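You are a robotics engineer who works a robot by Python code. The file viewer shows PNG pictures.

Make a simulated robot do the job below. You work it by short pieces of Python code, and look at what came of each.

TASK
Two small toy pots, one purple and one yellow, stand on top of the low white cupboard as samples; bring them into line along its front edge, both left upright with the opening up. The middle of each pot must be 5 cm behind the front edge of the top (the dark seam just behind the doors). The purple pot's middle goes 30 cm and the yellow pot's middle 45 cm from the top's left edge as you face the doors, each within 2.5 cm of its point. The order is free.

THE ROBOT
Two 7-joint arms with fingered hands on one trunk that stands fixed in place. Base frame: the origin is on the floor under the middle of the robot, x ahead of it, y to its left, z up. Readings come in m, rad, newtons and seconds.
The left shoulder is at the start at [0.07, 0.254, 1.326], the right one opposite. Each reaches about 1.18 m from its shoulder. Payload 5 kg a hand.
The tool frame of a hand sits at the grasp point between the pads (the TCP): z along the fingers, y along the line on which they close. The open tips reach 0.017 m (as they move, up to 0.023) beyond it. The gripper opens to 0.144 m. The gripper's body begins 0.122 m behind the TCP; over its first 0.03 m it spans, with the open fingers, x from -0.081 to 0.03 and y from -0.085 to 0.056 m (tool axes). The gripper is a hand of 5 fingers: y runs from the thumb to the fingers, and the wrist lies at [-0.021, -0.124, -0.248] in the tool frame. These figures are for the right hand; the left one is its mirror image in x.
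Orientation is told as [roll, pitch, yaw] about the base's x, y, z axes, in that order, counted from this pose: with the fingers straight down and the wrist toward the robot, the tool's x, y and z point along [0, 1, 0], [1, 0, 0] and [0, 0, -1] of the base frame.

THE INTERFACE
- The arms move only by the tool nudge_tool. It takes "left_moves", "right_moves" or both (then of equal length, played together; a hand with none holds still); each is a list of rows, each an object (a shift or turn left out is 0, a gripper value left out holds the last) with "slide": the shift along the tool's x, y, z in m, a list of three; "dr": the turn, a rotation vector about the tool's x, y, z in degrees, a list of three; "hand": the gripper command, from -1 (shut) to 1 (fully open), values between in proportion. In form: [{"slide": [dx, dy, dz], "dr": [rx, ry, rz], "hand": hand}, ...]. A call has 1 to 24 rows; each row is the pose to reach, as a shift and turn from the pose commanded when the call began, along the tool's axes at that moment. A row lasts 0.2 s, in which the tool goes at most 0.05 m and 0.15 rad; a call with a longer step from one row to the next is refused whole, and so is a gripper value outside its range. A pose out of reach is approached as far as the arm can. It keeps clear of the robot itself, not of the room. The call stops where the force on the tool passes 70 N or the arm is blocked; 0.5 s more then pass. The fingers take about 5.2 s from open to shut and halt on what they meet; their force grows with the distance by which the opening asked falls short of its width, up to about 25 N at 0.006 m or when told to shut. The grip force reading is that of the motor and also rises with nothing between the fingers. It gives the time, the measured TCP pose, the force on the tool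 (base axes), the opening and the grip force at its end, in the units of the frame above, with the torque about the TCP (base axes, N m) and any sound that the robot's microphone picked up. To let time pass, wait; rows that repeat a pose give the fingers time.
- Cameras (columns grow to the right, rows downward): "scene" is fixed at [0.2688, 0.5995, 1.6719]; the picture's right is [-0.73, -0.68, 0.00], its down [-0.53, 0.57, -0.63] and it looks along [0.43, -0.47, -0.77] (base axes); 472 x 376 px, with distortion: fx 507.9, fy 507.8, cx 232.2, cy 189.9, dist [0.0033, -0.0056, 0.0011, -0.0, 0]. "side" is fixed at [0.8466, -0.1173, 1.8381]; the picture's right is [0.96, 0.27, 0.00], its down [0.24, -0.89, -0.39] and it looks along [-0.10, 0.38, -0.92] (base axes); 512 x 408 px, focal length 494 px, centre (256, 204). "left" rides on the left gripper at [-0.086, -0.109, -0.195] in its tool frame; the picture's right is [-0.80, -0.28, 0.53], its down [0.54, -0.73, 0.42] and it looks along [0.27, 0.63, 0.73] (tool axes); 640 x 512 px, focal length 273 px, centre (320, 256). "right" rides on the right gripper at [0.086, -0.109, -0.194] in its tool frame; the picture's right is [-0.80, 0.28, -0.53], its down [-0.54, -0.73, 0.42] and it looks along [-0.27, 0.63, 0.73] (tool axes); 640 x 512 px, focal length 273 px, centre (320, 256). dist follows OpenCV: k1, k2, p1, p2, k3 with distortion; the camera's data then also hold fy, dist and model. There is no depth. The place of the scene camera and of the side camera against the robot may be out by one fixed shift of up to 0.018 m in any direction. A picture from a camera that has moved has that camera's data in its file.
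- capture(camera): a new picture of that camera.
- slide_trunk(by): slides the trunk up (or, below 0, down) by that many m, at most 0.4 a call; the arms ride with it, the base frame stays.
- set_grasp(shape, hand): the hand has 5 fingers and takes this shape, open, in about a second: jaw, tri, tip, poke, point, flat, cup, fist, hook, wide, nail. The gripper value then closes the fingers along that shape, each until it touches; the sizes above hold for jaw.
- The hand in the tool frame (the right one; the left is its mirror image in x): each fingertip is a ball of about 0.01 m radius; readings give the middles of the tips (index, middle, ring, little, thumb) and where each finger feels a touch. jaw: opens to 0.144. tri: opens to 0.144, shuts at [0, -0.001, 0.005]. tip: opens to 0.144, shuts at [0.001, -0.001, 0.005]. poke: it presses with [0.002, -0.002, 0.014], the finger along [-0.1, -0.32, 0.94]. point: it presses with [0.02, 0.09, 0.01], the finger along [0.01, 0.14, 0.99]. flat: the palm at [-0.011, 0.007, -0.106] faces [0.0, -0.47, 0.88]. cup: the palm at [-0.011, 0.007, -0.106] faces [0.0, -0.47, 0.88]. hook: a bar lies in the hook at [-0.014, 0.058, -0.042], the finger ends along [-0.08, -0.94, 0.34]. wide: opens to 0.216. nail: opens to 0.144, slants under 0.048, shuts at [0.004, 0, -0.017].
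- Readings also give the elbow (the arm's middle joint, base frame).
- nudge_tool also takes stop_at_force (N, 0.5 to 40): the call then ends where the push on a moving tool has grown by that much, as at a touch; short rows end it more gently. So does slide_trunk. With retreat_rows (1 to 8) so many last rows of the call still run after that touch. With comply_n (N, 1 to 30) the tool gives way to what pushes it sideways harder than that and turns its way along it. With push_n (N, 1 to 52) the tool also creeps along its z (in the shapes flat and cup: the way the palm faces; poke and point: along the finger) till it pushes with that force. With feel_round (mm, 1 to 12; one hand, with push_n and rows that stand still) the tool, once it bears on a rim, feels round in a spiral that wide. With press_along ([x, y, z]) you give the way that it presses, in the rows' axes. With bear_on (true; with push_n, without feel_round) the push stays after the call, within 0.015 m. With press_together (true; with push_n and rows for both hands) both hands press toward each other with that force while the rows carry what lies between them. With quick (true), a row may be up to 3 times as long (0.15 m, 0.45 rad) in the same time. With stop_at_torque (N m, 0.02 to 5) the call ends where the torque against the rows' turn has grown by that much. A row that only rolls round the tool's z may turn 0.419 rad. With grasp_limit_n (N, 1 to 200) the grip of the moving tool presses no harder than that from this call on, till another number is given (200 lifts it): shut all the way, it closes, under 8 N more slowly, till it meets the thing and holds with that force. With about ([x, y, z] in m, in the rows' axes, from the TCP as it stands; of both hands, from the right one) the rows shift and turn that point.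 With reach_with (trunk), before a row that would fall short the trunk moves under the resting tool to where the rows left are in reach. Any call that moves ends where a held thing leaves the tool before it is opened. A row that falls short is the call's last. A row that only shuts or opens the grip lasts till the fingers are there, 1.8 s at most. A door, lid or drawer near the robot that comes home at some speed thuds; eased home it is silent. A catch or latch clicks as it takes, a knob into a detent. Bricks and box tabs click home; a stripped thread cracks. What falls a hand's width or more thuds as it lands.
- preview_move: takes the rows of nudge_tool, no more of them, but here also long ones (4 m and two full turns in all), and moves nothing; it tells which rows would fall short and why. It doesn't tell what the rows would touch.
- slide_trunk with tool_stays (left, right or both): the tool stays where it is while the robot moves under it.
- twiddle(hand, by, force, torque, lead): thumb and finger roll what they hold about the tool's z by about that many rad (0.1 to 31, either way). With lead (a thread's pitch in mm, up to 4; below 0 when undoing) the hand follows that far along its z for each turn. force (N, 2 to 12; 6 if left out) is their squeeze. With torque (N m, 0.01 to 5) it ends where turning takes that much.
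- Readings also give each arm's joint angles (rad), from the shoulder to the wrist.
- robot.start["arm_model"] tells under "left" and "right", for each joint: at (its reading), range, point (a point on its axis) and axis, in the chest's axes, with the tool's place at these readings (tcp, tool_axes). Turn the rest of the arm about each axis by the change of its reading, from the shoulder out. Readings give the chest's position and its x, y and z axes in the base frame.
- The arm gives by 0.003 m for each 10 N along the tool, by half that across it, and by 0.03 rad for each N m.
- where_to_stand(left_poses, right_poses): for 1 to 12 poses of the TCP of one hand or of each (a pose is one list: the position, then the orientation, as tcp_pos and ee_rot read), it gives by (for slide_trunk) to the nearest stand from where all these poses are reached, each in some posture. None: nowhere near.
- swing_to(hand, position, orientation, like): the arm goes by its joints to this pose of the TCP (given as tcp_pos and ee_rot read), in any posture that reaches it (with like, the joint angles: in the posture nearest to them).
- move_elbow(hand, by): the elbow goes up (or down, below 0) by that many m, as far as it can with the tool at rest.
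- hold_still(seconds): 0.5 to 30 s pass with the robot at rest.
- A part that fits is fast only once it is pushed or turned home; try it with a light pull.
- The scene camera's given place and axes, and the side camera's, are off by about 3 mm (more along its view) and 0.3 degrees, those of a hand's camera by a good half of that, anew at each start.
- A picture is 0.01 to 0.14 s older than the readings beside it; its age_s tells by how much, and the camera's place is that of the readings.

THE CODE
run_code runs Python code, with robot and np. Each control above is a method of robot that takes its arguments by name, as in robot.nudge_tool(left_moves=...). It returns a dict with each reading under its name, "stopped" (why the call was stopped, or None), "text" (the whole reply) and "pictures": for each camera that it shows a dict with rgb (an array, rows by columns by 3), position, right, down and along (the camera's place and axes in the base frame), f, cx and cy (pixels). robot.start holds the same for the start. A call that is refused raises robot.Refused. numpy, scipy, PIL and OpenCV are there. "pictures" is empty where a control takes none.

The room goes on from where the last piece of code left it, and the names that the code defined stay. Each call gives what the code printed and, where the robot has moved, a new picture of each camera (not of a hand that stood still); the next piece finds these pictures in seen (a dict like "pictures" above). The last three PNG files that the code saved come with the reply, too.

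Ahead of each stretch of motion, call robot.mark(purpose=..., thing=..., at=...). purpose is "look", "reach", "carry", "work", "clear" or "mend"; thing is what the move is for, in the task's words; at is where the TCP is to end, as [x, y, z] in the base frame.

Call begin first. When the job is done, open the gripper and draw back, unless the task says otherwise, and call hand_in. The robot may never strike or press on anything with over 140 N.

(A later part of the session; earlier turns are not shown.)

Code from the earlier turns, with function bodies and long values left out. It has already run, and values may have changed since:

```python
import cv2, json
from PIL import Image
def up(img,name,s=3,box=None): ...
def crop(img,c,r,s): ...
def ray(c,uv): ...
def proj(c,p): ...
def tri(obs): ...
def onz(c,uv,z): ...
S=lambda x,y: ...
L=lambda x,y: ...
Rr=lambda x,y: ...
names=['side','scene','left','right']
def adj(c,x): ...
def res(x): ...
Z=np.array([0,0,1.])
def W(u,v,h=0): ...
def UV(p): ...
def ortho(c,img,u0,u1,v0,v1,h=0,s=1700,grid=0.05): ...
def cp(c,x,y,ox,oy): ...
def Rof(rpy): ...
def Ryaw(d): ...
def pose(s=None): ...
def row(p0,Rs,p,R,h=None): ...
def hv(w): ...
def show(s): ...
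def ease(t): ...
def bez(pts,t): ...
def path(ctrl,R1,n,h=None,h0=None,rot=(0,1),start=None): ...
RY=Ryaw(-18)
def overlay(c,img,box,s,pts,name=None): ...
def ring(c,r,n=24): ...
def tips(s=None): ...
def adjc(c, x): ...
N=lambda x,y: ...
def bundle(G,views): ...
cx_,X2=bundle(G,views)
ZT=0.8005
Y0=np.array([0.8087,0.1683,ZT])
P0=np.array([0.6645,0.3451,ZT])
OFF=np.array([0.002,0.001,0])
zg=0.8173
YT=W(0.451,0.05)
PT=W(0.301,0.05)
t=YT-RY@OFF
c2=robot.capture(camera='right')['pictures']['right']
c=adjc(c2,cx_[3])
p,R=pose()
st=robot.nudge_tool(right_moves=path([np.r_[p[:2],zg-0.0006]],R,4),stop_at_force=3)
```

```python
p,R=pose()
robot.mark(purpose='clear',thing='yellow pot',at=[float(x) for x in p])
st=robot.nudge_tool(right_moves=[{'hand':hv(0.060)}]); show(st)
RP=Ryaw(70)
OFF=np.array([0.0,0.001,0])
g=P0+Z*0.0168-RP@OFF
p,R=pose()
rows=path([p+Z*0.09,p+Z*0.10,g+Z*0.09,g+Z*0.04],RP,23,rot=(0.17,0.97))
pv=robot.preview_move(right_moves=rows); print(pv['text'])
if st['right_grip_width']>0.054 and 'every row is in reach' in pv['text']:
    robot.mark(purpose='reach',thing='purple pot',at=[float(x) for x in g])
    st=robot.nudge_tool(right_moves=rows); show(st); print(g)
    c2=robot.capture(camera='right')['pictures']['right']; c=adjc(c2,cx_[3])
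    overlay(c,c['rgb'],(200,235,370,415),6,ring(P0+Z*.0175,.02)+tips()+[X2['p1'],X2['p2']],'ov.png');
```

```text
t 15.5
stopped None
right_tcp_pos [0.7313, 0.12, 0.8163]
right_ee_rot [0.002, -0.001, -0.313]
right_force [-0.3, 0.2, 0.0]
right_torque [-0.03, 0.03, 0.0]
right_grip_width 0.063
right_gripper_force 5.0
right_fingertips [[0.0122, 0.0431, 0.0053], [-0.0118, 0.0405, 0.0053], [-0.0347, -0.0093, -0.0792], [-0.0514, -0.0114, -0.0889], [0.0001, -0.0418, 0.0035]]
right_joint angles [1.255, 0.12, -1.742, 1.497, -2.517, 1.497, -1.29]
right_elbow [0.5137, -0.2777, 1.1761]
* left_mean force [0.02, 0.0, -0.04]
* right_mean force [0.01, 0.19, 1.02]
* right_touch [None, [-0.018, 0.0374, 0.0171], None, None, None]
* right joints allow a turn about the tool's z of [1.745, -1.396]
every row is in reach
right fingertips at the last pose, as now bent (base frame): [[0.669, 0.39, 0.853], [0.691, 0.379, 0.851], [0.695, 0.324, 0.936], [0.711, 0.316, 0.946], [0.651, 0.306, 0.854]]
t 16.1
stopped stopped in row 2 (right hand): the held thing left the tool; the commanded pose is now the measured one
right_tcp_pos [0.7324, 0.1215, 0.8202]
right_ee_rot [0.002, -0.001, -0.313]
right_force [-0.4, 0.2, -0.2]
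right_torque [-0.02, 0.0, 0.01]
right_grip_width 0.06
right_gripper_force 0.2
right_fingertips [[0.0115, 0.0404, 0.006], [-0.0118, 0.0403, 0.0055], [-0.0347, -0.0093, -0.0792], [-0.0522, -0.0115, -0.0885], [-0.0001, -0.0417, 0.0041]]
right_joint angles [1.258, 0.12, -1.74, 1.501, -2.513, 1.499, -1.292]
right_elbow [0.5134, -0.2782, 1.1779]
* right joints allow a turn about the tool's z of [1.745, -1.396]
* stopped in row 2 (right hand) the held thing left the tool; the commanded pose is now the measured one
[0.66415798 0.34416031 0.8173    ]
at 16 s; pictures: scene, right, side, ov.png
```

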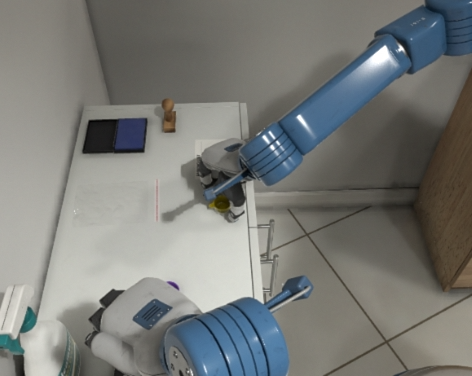

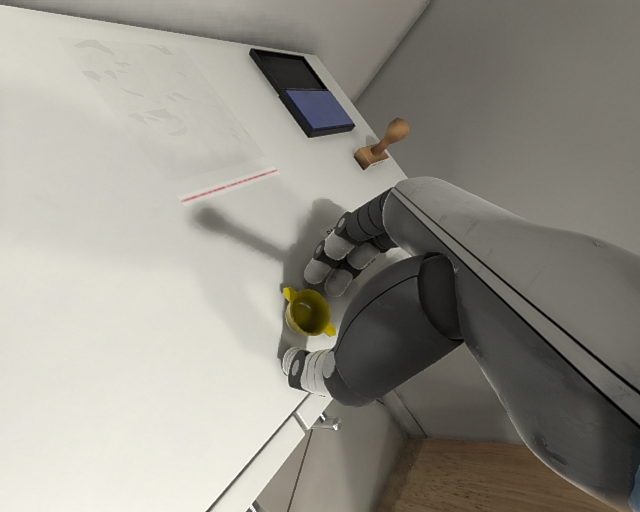

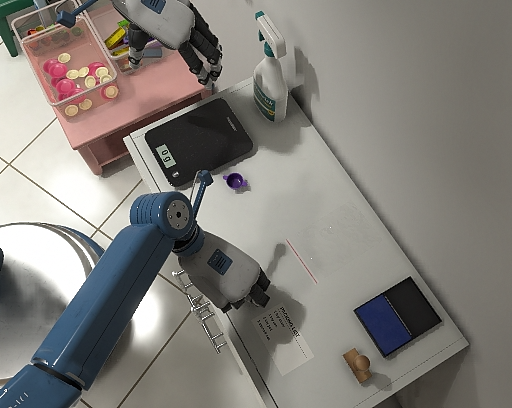

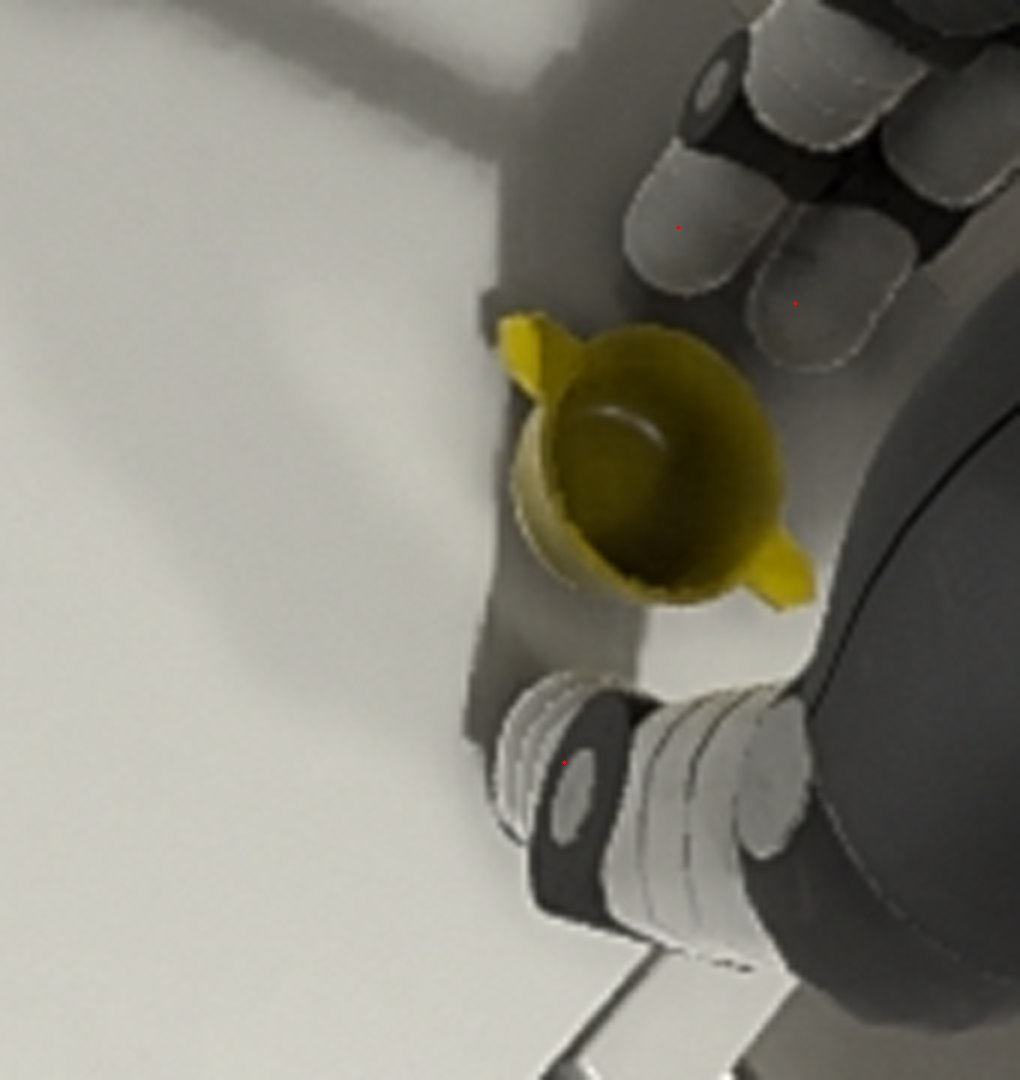

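```python
p,R=pose()
rows=path([p+Z*0.085,p+Z*0.095,g+Z*0.09,g+Z*0.04],RP,22,rot=(0.16,0.98))
pv=robot.preview_move(right_moves=rows); print(pv['text'])
if 'every row is in reach' in pv['text']:
    robot.mark(purpose='reach',thing='purple pot',at=[float(x) for x in g])
    st=robot.nudge_tool(right_moves=rows); show(st); print(g)
    c2=robot.capture(camera='right')['pictures']['right']; c=adjc(c2,cx_[3])
    overlay(c,c['rgb'],(200,235,370,415),6,ring(P0+Z*.0175,.02)+tips()+[X2['p1'],X2['p2']],'ov.png');
```

```text
every row is in reach
right fingertips at the last pose, as now bent (base frame): [[0.667, 0.385, 0.851], [0.689, 0.377, 0.852], [0.694, 0.322, 0.936], [0.709, 0.315, 0.945], [0.65, 0.305, 0.853]]
t 21.0
stopped None
right_tcp_pos [0.6648, 0.3418, 0.8556]
right_ee_rot [-0.003, 0.001, 1.218]
right_force [-0.2, 0.0, 0.6]
right_torque [-0.03, -0.03, -0.01]
right_grip_width 0.0601
right_gripper_force 0.1
right_fingertips [[0.0115, 0.0404, 0.006], [-0.0118, 0.0403, 0.0055], [-0.0347, -0.0093, -0.0792], [-0.0518, -0.0117, -0.0882], [-0.0001, -0.0417, 0.0041]]
right_joint angles [1.279, -0.056, -1.672, 1.269, -1.96, 0.77, -2.934]
right_elbow [0.5132, -0.1935, 1.19]
* right joints allow a turn about the tool's z of [1.571, 0.0]
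[0.66415798 0.34416031 0.8173    ]
at 21 s; pictures: scene, right, side, ov.png
```

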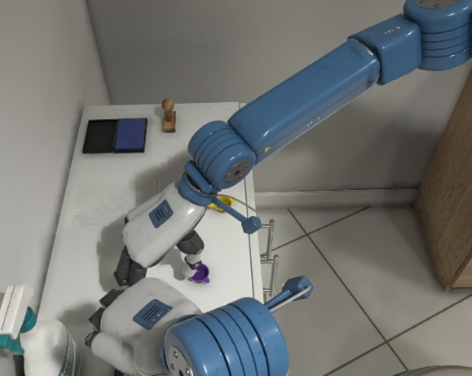

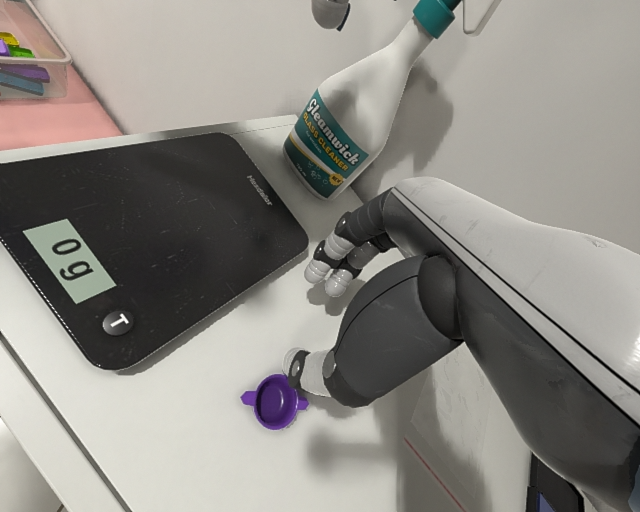

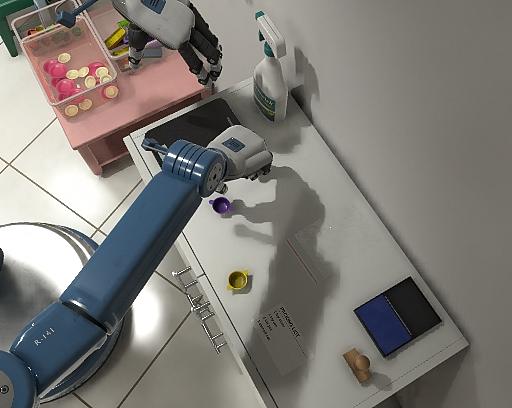

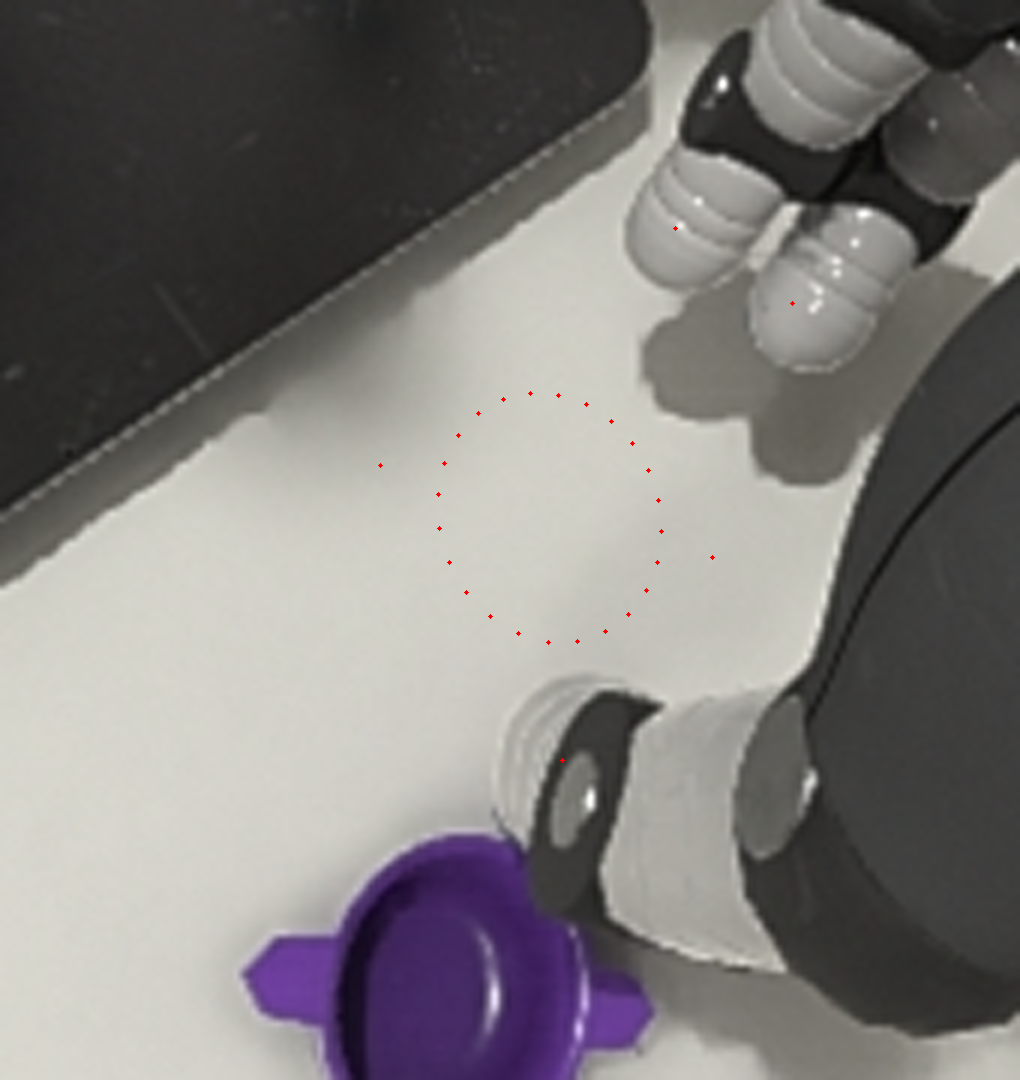

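```python
print(st['text'])
def grab():
    return {n:adjc(robot.capture(camera=n)['pictures'][n],cx_[i]) for i,n in enumerate(names)}
Q=grab()
def mask(img,col):
    h=cv2.cvtColor(img,cv2.COLOR_RGB2HSV)
    if col=='p': return (h[...,0]>122)&(h[...,0]<150)&(h[...,1]>90)&(h[...,2]>15)
    return (h[...,0]>20)&(h[...,0]<35)&(h[...,1]>130)
est=onz(Q['right'],(276.5,402.5),ZT+.0175); print(est,UV(est))
def rimviews(Q,cs,name='rims.png'):
    ims=[]
    for n in('side','left','right','scene'):
        col=[]
        for cc in cs:
            u,v,_=UV(cc); a_=ortho(Q[n],Q[n]['rgb'],u-.045,u+.045,v-.045,v+.045,h=0.0175,s=4000,grid=0)[:358,:358].copy()
            cv2.circle(a_,(180,180),80,(255,0,0),1); col.append(a_)
        ims.append(np.vstack(col))
    Image.fromarray(np.hstack(ims)).save(name)
rimviews(Q,[est,YT])
Image.fromarray(ortho(Q['left'],Q['left']['rgb'],-0.05,0.85,-0.06,0.45)).save('o_left.png')
```

```text
t: 21.0
left_tcp_pos: [0.5017, 0.466, 1.0084]
left_ee_rot: [-0.003, 0.002, 0.0]
left_force: [-0.5, 0.0, 0.2]
left_torque: [-0.02, -0.02, 0.03]
left_grip_width: 0.1435
left_gripper_force: 0.0
left_shape: jaw
left_fingertips: [[-0.0088, 0.0808, 0.0055], [0.0157, 0.0823, 0.0066], [0.0388, 0.0824, 0.0004], [0.0606, 0.0794, -0.0272], [0.0, -0.0826, 0.0025]]
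left_joint angles: [-0.239, 0.852, 0.468, 2.419, 0.881, -1.566, 0.375]
left_elbow: [0.0293, 0.6171, 1.0284]
right_tcp_pos: [0.6648, 0.3418, 0.8556]
right_ee_rot: [-0.003, 0.001, 1.218]
right_force: [-0.2, 0.0, 0.6]
right_torque: [-0.03, -0.03, -0.01]
right_grip_width: 0.0601
right_gripper_force: 0.1
right_shape: tri
right_fingertips: [[0.0115, 0.0404, 0.006], [-0.0118, 0.0403, 0.0055], [-0.0347, -0.0093, -0.0792], [-0.0518, -0.0117, -0.0882], [-0.0001, -0.0417, 0.0041]]
right_joint angles: [1.279, -0.056, -1.672, 1.269, -1.96, 0.77, -2.934]
right_elbow: [0.5132, -0.1935, 1.19]
right joints allow a turn about the tool's z of: [1.571, 0.0]
trunk travel left (down, up): [-0.423, 0.517]
chest position: [0.0062, 0.0052, 1.3254]
chest axes: [[1.0, 0.0, -0.0045], [0.0, 1.0, -0.0032], [0.0045, 0.0032, 1.0]]
[0.65343765 0.27572869 0.818     ] [0.2859274  0.10243207 0.0175    ]
at 21 s; pictures: rims.png, o_left.png
```

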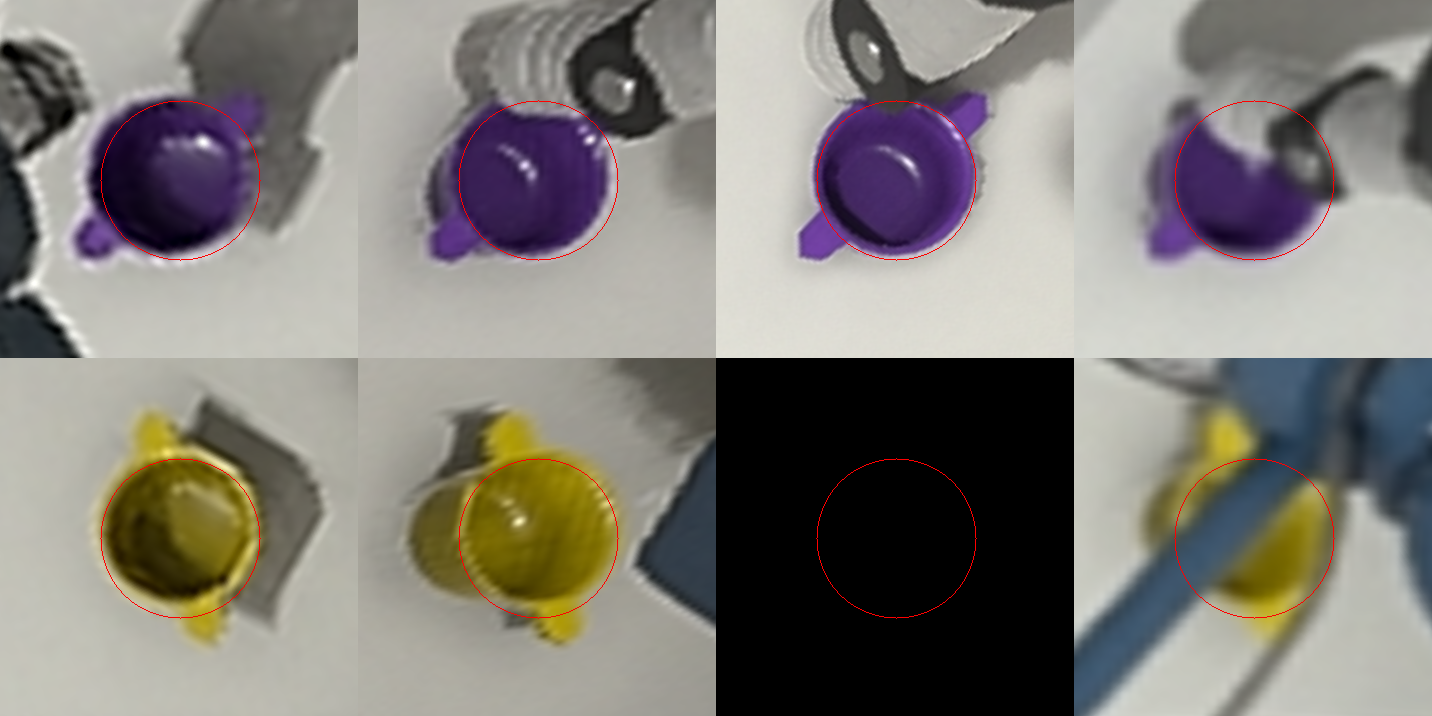

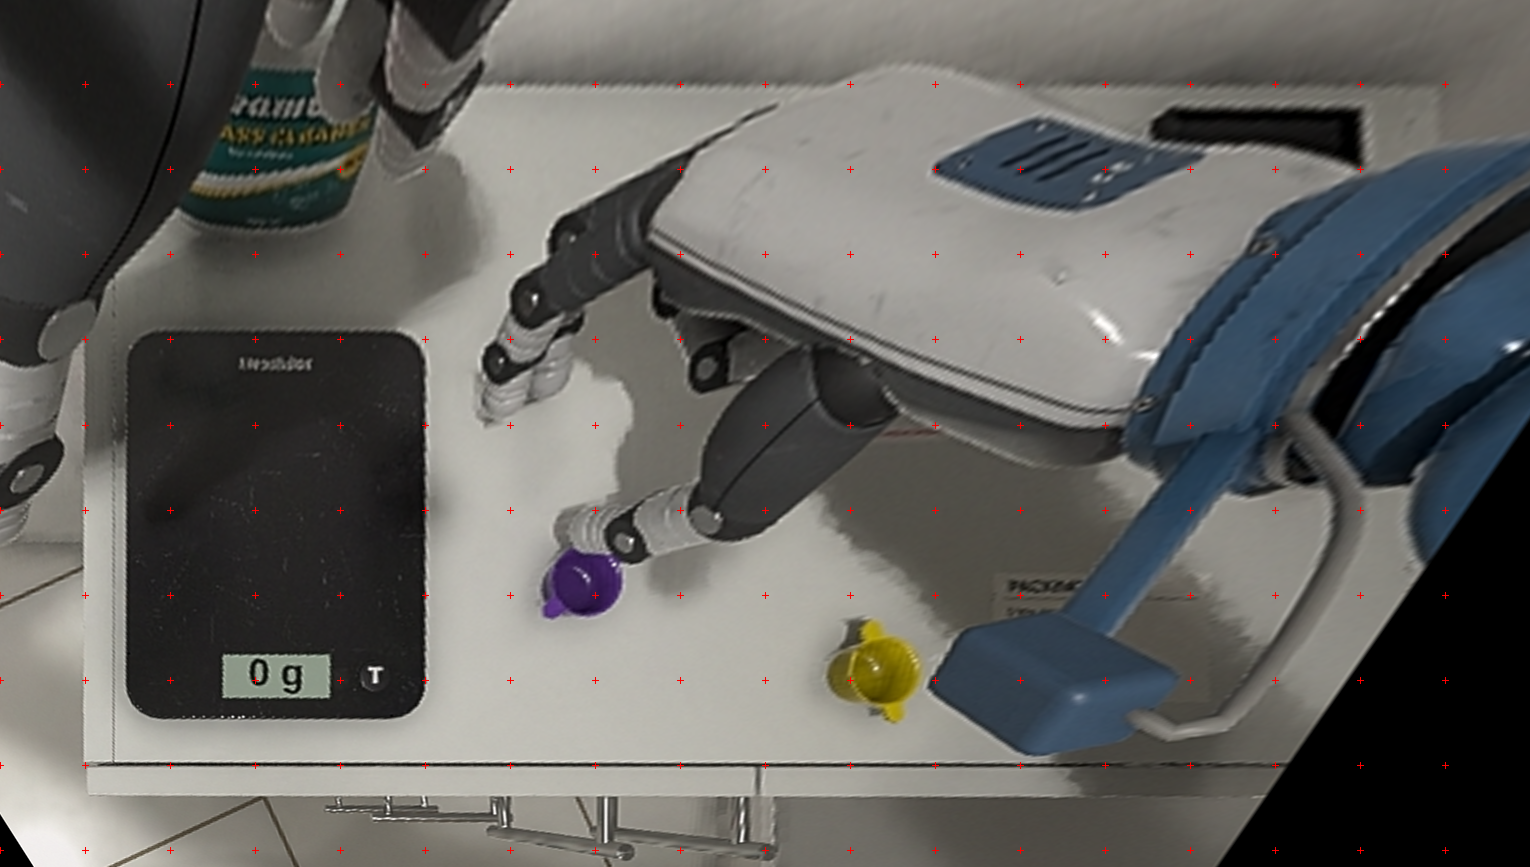

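```python
P1=W(0.2848,0.1033)
RP=Ryaw(69)
g=P1+Z*0.0171-RP@OFF
p,R=pose()
rows=path([p+Z*0.004+(g-p)*[.3,.3,0],g+Z*0.05,g+Z*0.034],RP,8)
pv=robot.preview_move(right_moves=rows+[row(p,R,g,RP),row(p,R,g+Z*.03,RP),row(p,R,PT+Z*.017,Ryaw(64))]); print(pv['text'])
if 'every row is in reach' in pv['text']:
    robot.mark(purpose='reach',thing='purple pot',at=[float(x) for x in g])
    st=robot.nudge_tool(right_moves=rows); show(st); print(g)
    Q=grab(); c=Q['right']
    overlay(c,c['rgb'],(200,235,370,415),6,ring(P1+Z*.0175,.02)+tips(),'ov.png');
    rimviews(Q,[P1])
```

```text
every row is in reach
right fingertips at the last pose, as now bent (base frame): [[0.634, 0.271, 0.813], [0.655, 0.26, 0.814], [0.654, 0.205, 0.898], [0.669, 0.196, 0.907], [0.609, 0.192, 0.815]]
t 22.8
stopped None
right_tcp_pos [0.6524, 0.2768, 0.8528]
right_ee_rot [0.003, -0.001, 1.209]
right_force [-0.4, 0.4, 0.2]
right_torque [0.02, -0.06, -0.02]
right_grip_width 0.0601
right_gripper_force 0.1
right_fingertips [[0.0115, 0.0404, 0.006], [-0.0118, 0.0403, 0.0055], [-0.0347, -0.0093, -0.0792], [-0.0518, -0.0117, -0.0882], [-0.0001, -0.0417, 0.0041]]
right_joint angles [1.281, 0.093, -1.688, 1.45, -2.011, 0.764, -2.868]
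right_elbow [0.5193, -0.2627, 1.1869]
* right joints allow a turn about the tool's z of [2.094, 0.0]
[0.65289335 0.2762057  0.8176    ]
at 23 s; pictures: scene, right, side, ov.png, rims.png
```

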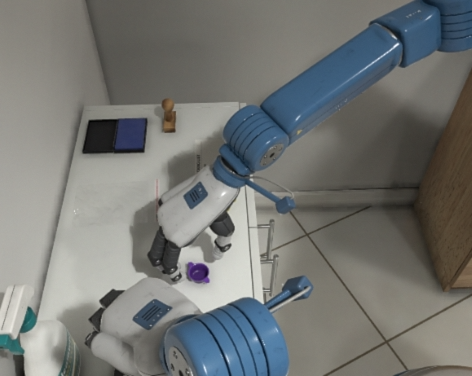

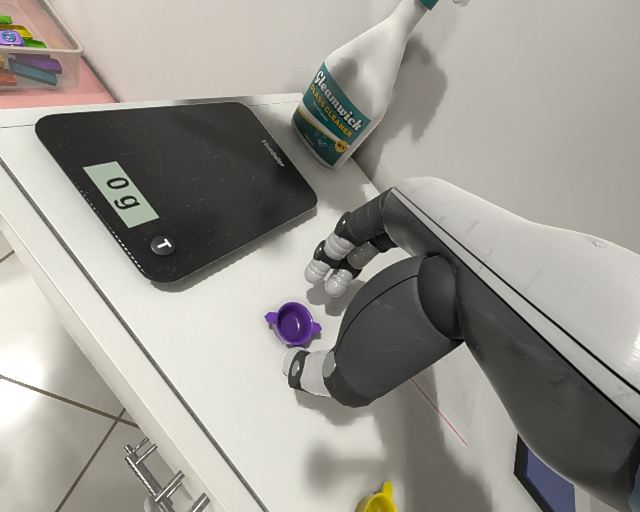

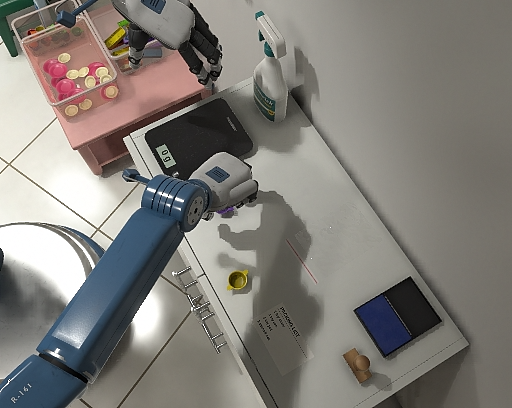

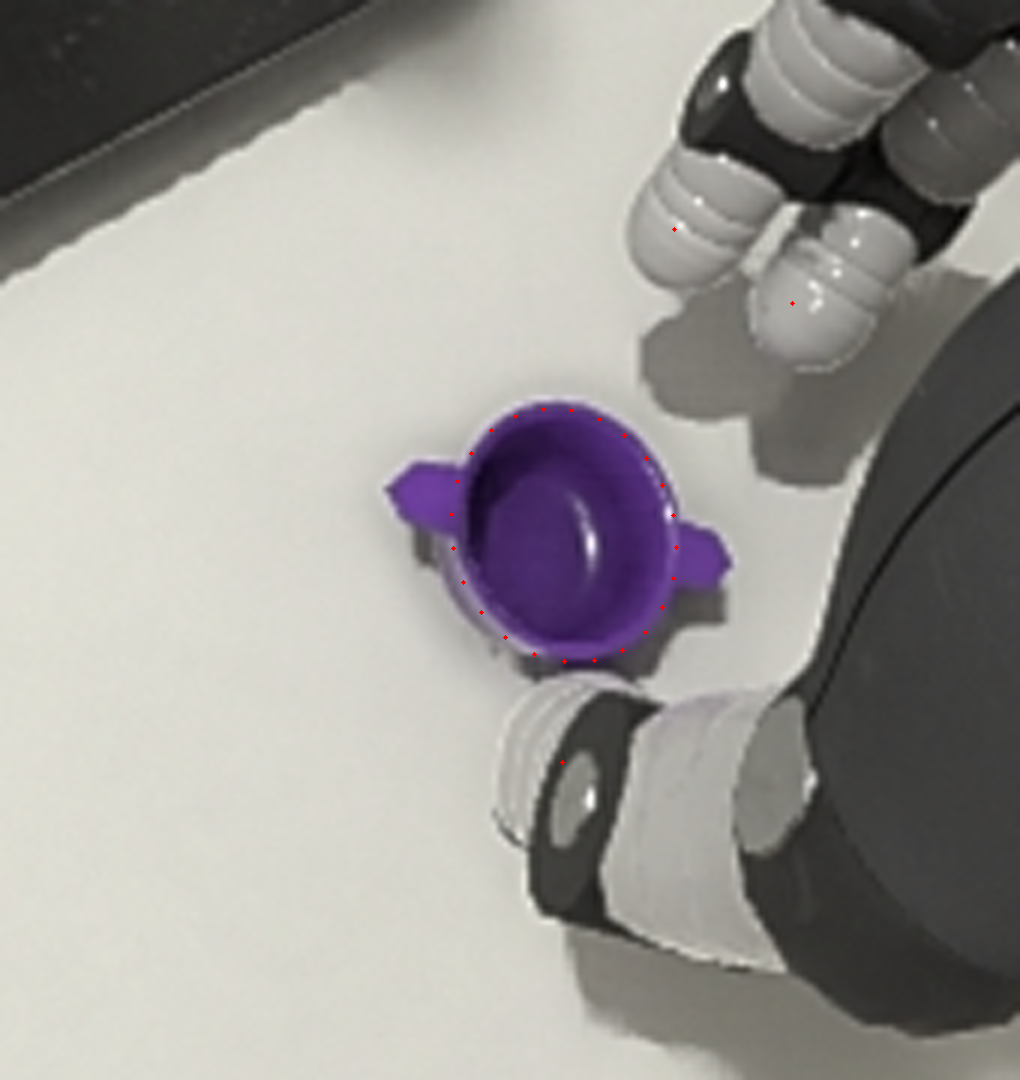

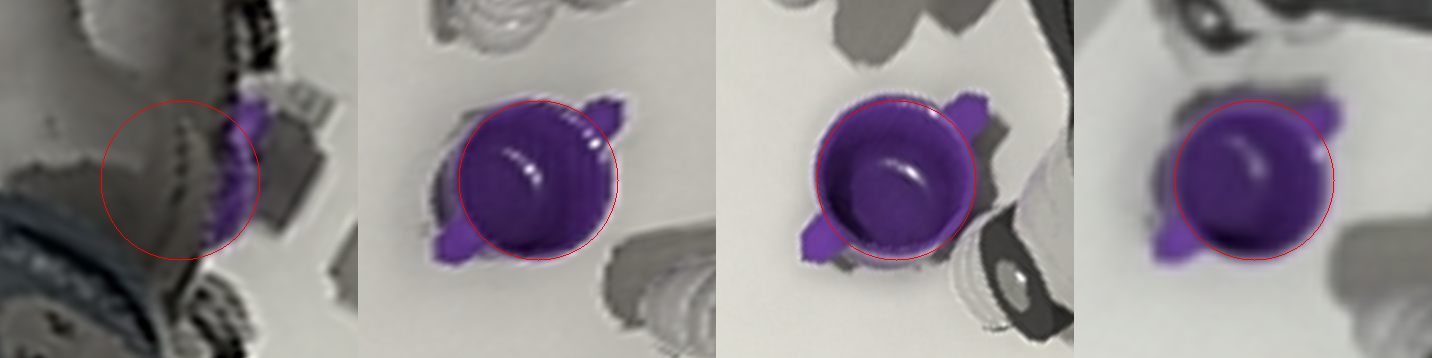

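```python
RP=Ryaw(72)
g=P1+Z*0.0177-RP@OFF
rows=path([g+Z*0.018,g],RP,6,h=hv(0.056),rot=(0,0.7))
pv=robot.preview_move(right_moves=rows); print(pv['text'])
if 'every row is in reach' in pv['text']:
    st=robot.nudge_tool(right_moves=rows,stop_at_force=4); show(st); print(g)
    Q=grab(); c=Q['right']
    overlay(c,c['rgb'],(215,225,375,405),6,ring(P1+Z*.0175,.02)+tips(),'ov.png');
    p,R=pose(); print(R.T@(P1-p))
```

```text
every row is in reach
right fingertips at the last pose, as now bent (base frame): [[0.654, 0.319, 0.812], [0.677, 0.311, 0.813], [0.683, 0.257, 0.897], [0.699, 0.249, 0.906], [0.641, 0.238, 0.814]]
t 24.9
stopped None
right_tcp_pos [0.6532, 0.2766, 0.8206]
right_ee_rot [0.006, 0.002, 1.259]
right_force [0.1, -0.3, -0.5]
right_torque [0.0, 0.02, -0.01]
right_grip_width 0.057
right_gripper_force 0.0
right_fingertips [[0.0124, 0.0375, 0.0053], [-0.0118, 0.0382, 0.0056], [-0.0347, -0.0093, -0.0792], [-0.0514, -0.0111, -0.0877], [-0.0002, -0.0398, 0.0047]]
right_joint angles [1.248, 0.08, -1.71, 1.393, -1.963, 0.716, -2.981]
right_elbow [0.5134, -0.2552, 1.1713]
* right joints allow a turn about the tool's z of [2.094, 0.0]
[0.6529427  0.27618823 0.8182    ]
[-4.38524155e-06  5.69344621e-04  2.00992370e-02]
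at 25 s; pictures: scene, right, side, ov.png
```

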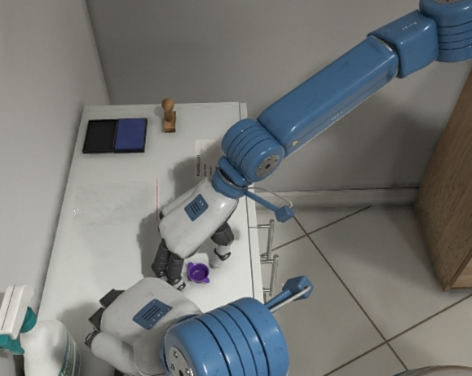

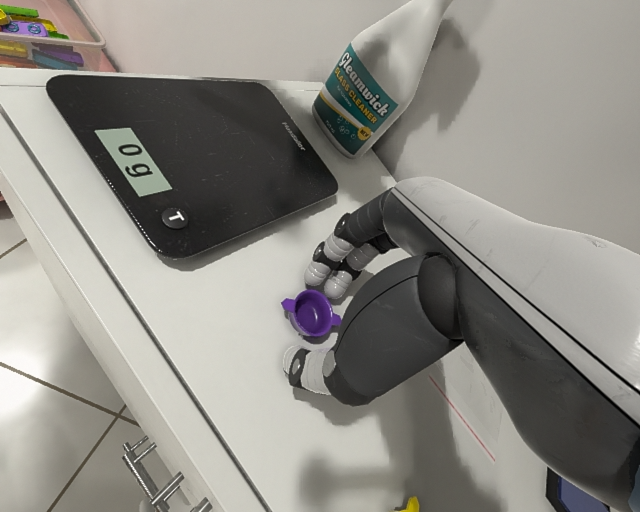

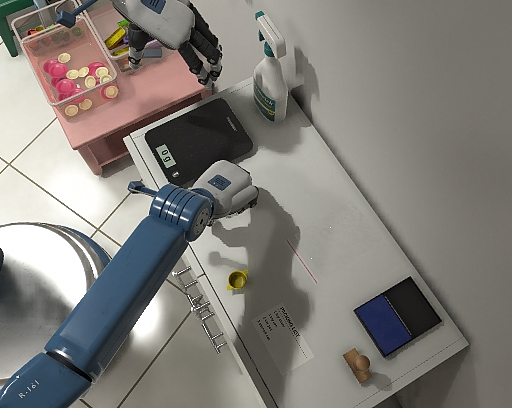

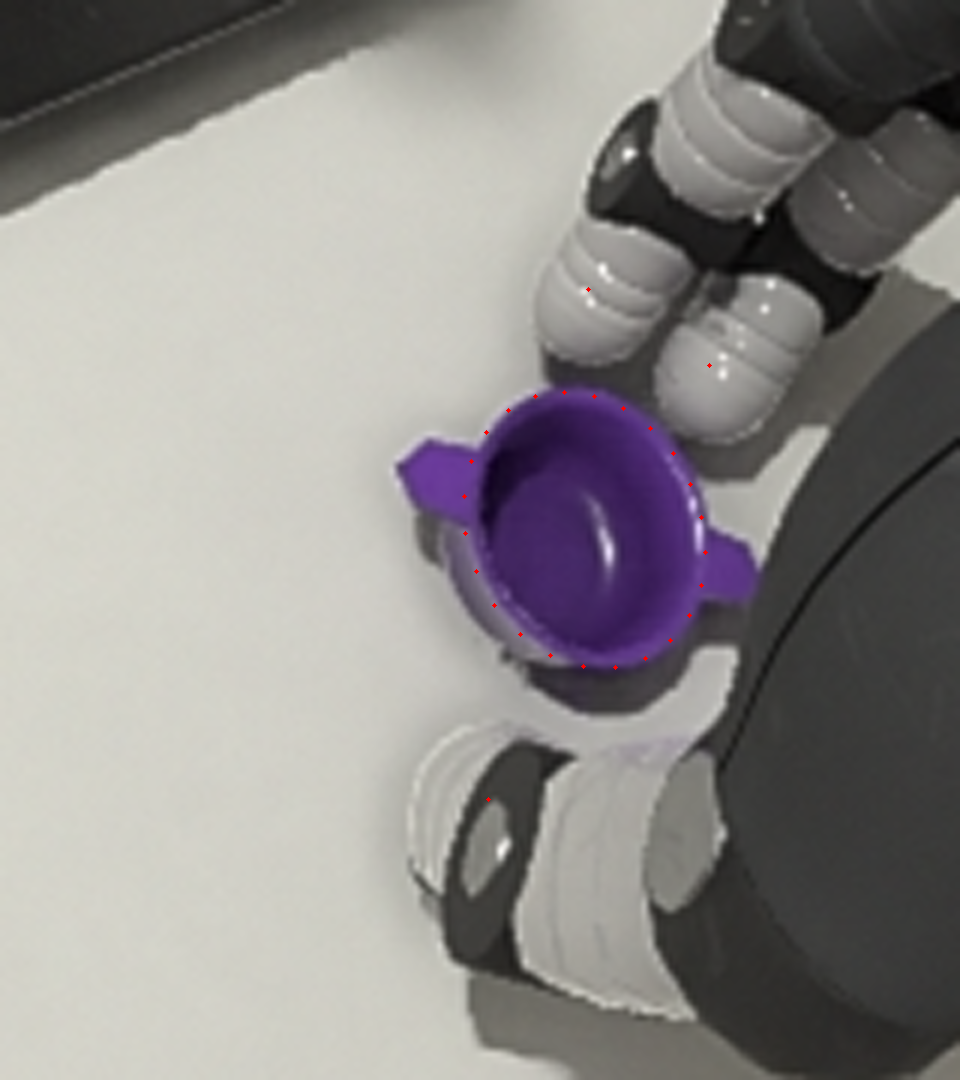

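```python
sl=[0,0,0.0018]
st=robot.nudge_tool(right_moves=[{'slide':sl,'hand':-1},{'slide':sl,'hand':-1}]+[{'slide':sl}]*4,grasp_limit_n=5); show(st)
Q=grab(); c=Q['right']
overlay(c,c['rgb'],(215,225,375,405),6,ring(P1+Z*.0175,.02)+tips(),'ov.png'); rimviews(Q,[P1])
```

```text
t 26.6
stopped None
right_tcp_pos [0.6518, 0.2777, 0.8174]
right_ee_rot [0.004, 0.002, 1.259]
right_force [-1.1, -1.1, 0.9]
right_torque [0.03, 0.02, 0.02]
right_grip_width 0.0328
right_gripper_force 3.5
right_fingertips [[0.012, 0.025, 0.0051], [-0.0126, 0.0239, 0.0066], [-0.0349, -0.0102, -0.0815], [-0.051, -0.0121, -0.09], [-0.0001, -0.028, 0.0043]]
right_joint angles [1.244, 0.077, -1.712, 1.389, -1.965, 0.714, -2.979]
right_elbow [0.5152, -0.2543, 1.17]
* left_mean force [-0.18, -0.04, 0.06]
* right_mean force [-0.13, -0.27, -0.17]
* right_touch [[0.0076, 0.0175, 0.0035], [-0.0094, 0.0171, 0.0036], None, None, [-0.0007, -0.019, 0.0022]]
* right joints allow a turn about the tool's z of [2.094, 0.0]
at 27 s; pictures: scene, right, side, ov.png, rims.png
```

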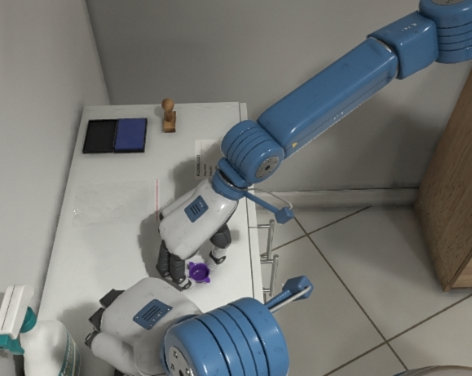

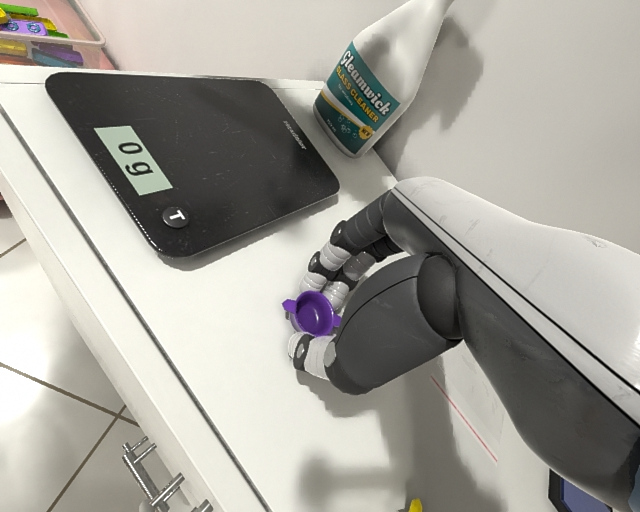

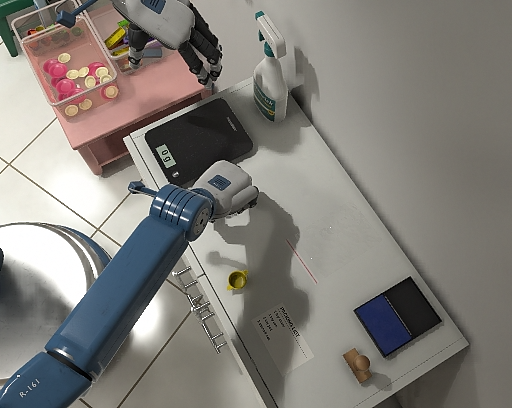

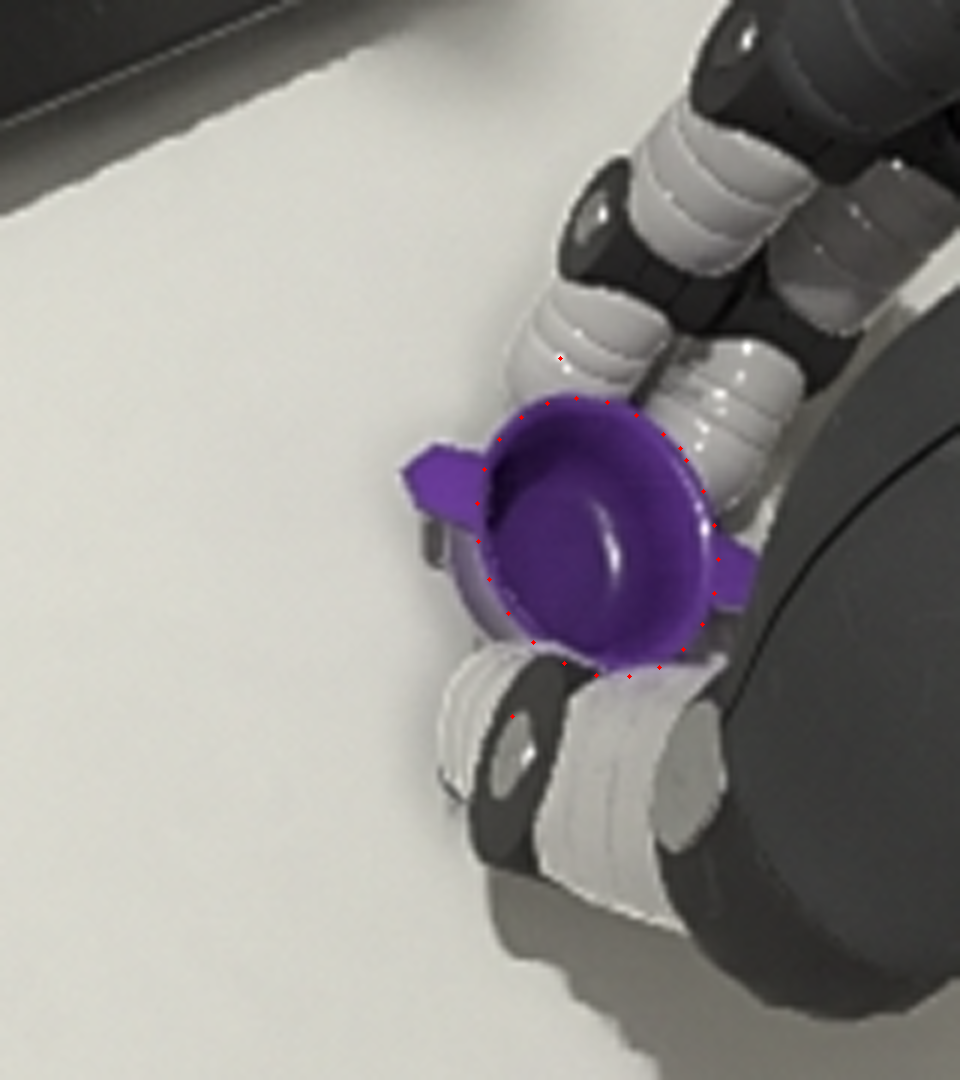

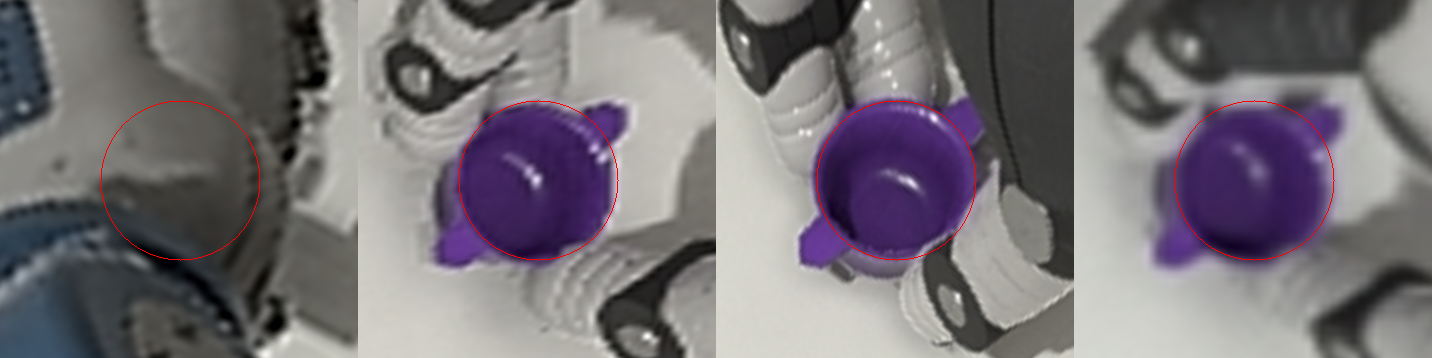

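```python
OFF=np.array([-0.0005,-0.0005,0]); zg=0.8174
RP2=Ryaw(66)
PT=W(0.301,0.0512)
t=PT-RP2@OFF; t[2]=zg
p,R=pose()
rows=path([p+Z*0.035,t+Z*0.04,t+Z*0.008],RP2,10,rot=(0.1,0.9))
pv=robot.preview_move(right_moves=rows); print(pv['text'])
if 'every row is in reach' in pv['text']:
    robot.mark(purpose='carry',thing='purple pot',at=[float(x) for x in t])
    st=robot.nudge_tool(right_moves=rows); show(st); print(t)
    Q=grab(); c=Q['right']
    overlay(c,c['rgb'],(130,225,375,470),4,ring(PT+Z*.0255,.02)+tips()+[W(u,0) for u in np.arange(0.1,0.5,0.02)],'ov.png')
```

```text
every row is in reach
right fingertips at the last pose, as now bent (base frame): [[0.628, 0.256, 0.819], [0.65, 0.246, 0.82], [0.656, 0.205, 0.907], [0.67, 0.197, 0.915], [0.618, 0.203, 0.82]]
t 29.1
stopped None
right_tcp_pos [0.6294, 0.2285, 0.8249]
right_ee_rot [-0.007, 0.003, 1.148]
right_force [-0.2, 0.3, -0.1]
right_torque [0.01, 0.01, 0.01]
right_grip_width 0.0328
right_gripper_force 4.4
right_fingertips [[0.0122, 0.0237, 0.0046], [-0.0126, 0.0239, 0.0066], [-0.0348, -0.0072, -0.0912], [-0.052, -0.0093, -0.0979], [-0.0001, -0.028, 0.0043]]
right_joint angles [1.241, 0.195, -1.716, 1.592, -2.176, 0.773, -2.705]
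right_elbow [0.5086, -0.3118, 1.1709]
* right_touch [[0.0072, 0.0178, 0.0029], [-0.0095, 0.0177, 0.0034], None, None, [-0.0003, -0.0193, 0.0019]]
* right joints allow a turn about the tool's z of [2.618, -0.175]
[0.62769751 0.2294598  0.8174    ]
at 29 s; pictures: scene, right, side, ov.png
```

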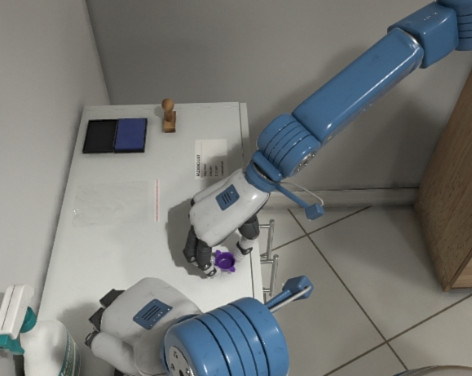

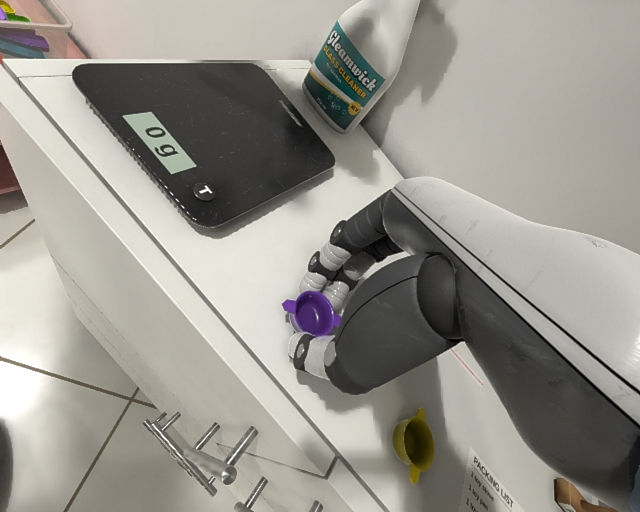

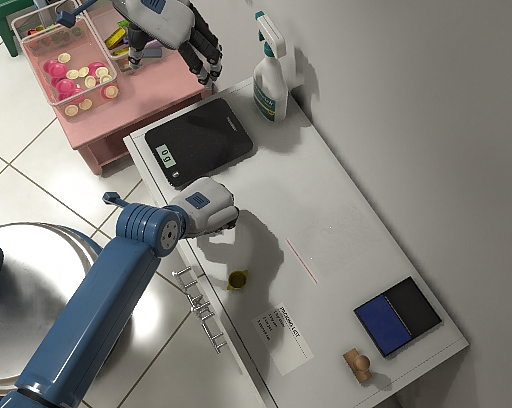

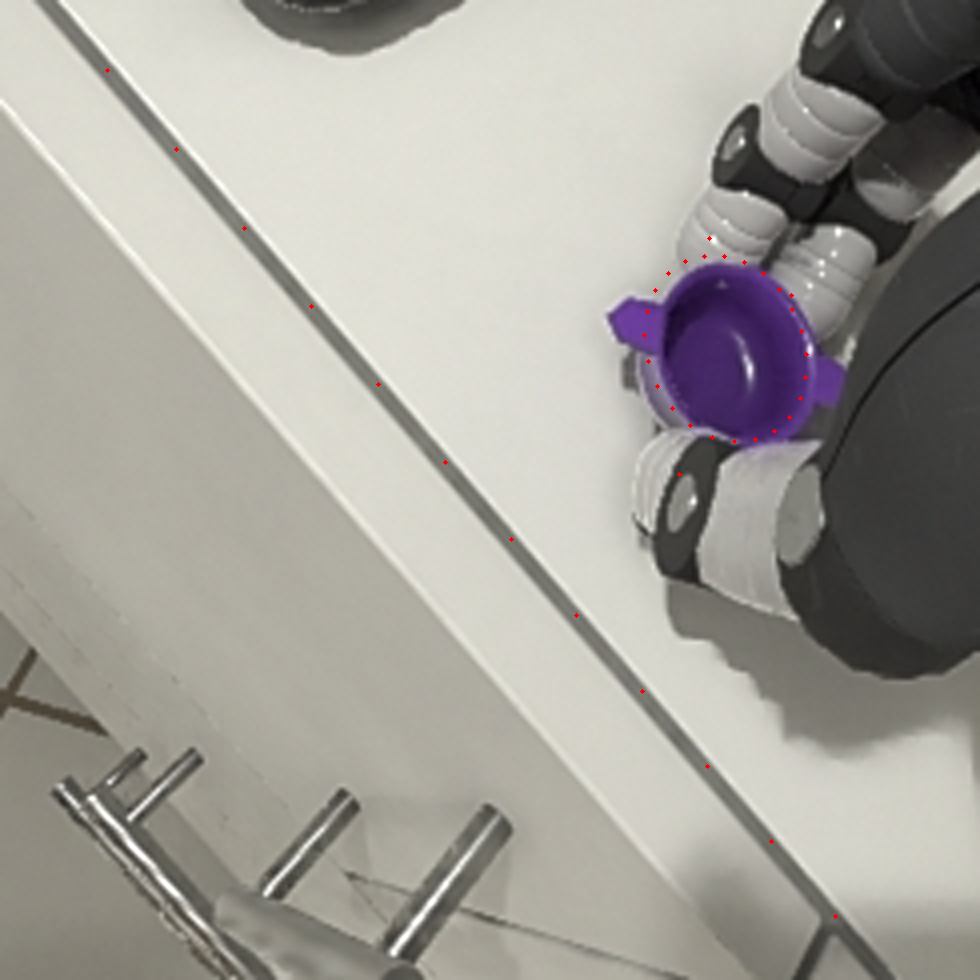

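```python
p,R=pose()
st=robot.nudge_tool(right_moves=path([np.r_[(p[:2]+t[:2])/2,zg]],R,4),stop_at_force=3); show(st)
p,R=pose()
if p[2]<zg+0.0015:
    robot.mark(purpose='clear',thing='purple pot',at=[float(x) for x in p])
    st=robot.nudge_tool(right_moves=[{'hand':hv(0.060)}]); show(st)
Q=grab(); rimviews(Q,[PT,YT])
```

```text
t 30.8
stopped stopped in row 4 (right hand): the force on the tool changed by as much as was asked; the commanded pose now lies on the row's line, as far along as the tool got
right_tcp_pos [0.6296, 0.2287, 0.8165]
right_ee_rot [-0.007, 0.003, 1.148]
right_force [0.0, 0.6, 0.8]
right_torque [-0.04, 0.0, -0.01]
right_grip_width 0.0329
right_gripper_force 4.2
right_fingertips [[0.0122, 0.0237, 0.0046], [-0.0126, 0.0239, 0.0066], [-0.0348, -0.0072, -0.0912], [-0.052, -0.0093, -0.0979], [-0.0001, -0.028, 0.0043]]
right_joint angles [1.234, 0.192, -1.719, 1.581, -2.183, 0.764, -2.707]
right_elbow [0.5047, -0.3092, 1.1667]
* right_touch [[0.0071, 0.018, 0.0037], [-0.0091, 0.0166, 0.0035], None, None, [-0.0005, -0.0209, 0.0049]]
* right joints allow a turn about the tool's z of [2.618, -0.175]
* stopped in row 4 (right hand) the force on the tool changed by as much as was asked; the commanded pose now lies on the row's line, as far along as the tool got
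t 32.5
stopped None
right_tcp_pos [0.6295, 0.2286, 0.8163]
right_ee_rot [-0.007, 0.001, 1.148]
right_force [0.4, -0.1, 0.5]
right_torque [-0.01, 0.01, 0.0]
right_grip_width 0.0631
right_gripper_force 5.2
right_fingertips [[0.012, 0.0431, 0.0054], [-0.0116, 0.04, 0.0051], [-0.0345, -0.0094, -0.078], [-0.0532, -0.012, -0.09], [-0.0004, -0.0414, 0.0046]]
right_joint angles [1.232, 0.194, -1.719, 1.583, -2.183, 0.763, -2.707]
right_elbow [0.5076, -0.3086, 1.1659]
* left_mean force [0.15, 0.08, 0.19]
* right_mean force [0.04, 0.06, 0.91]
* right_touch [None, None, None, None, [0.0048, -0.0463, 0.0162]]
* right joints allow a turn about the tool's z of [2.618, -0.175]
at 33 s; pictures: scene, right, side, rims.png
```

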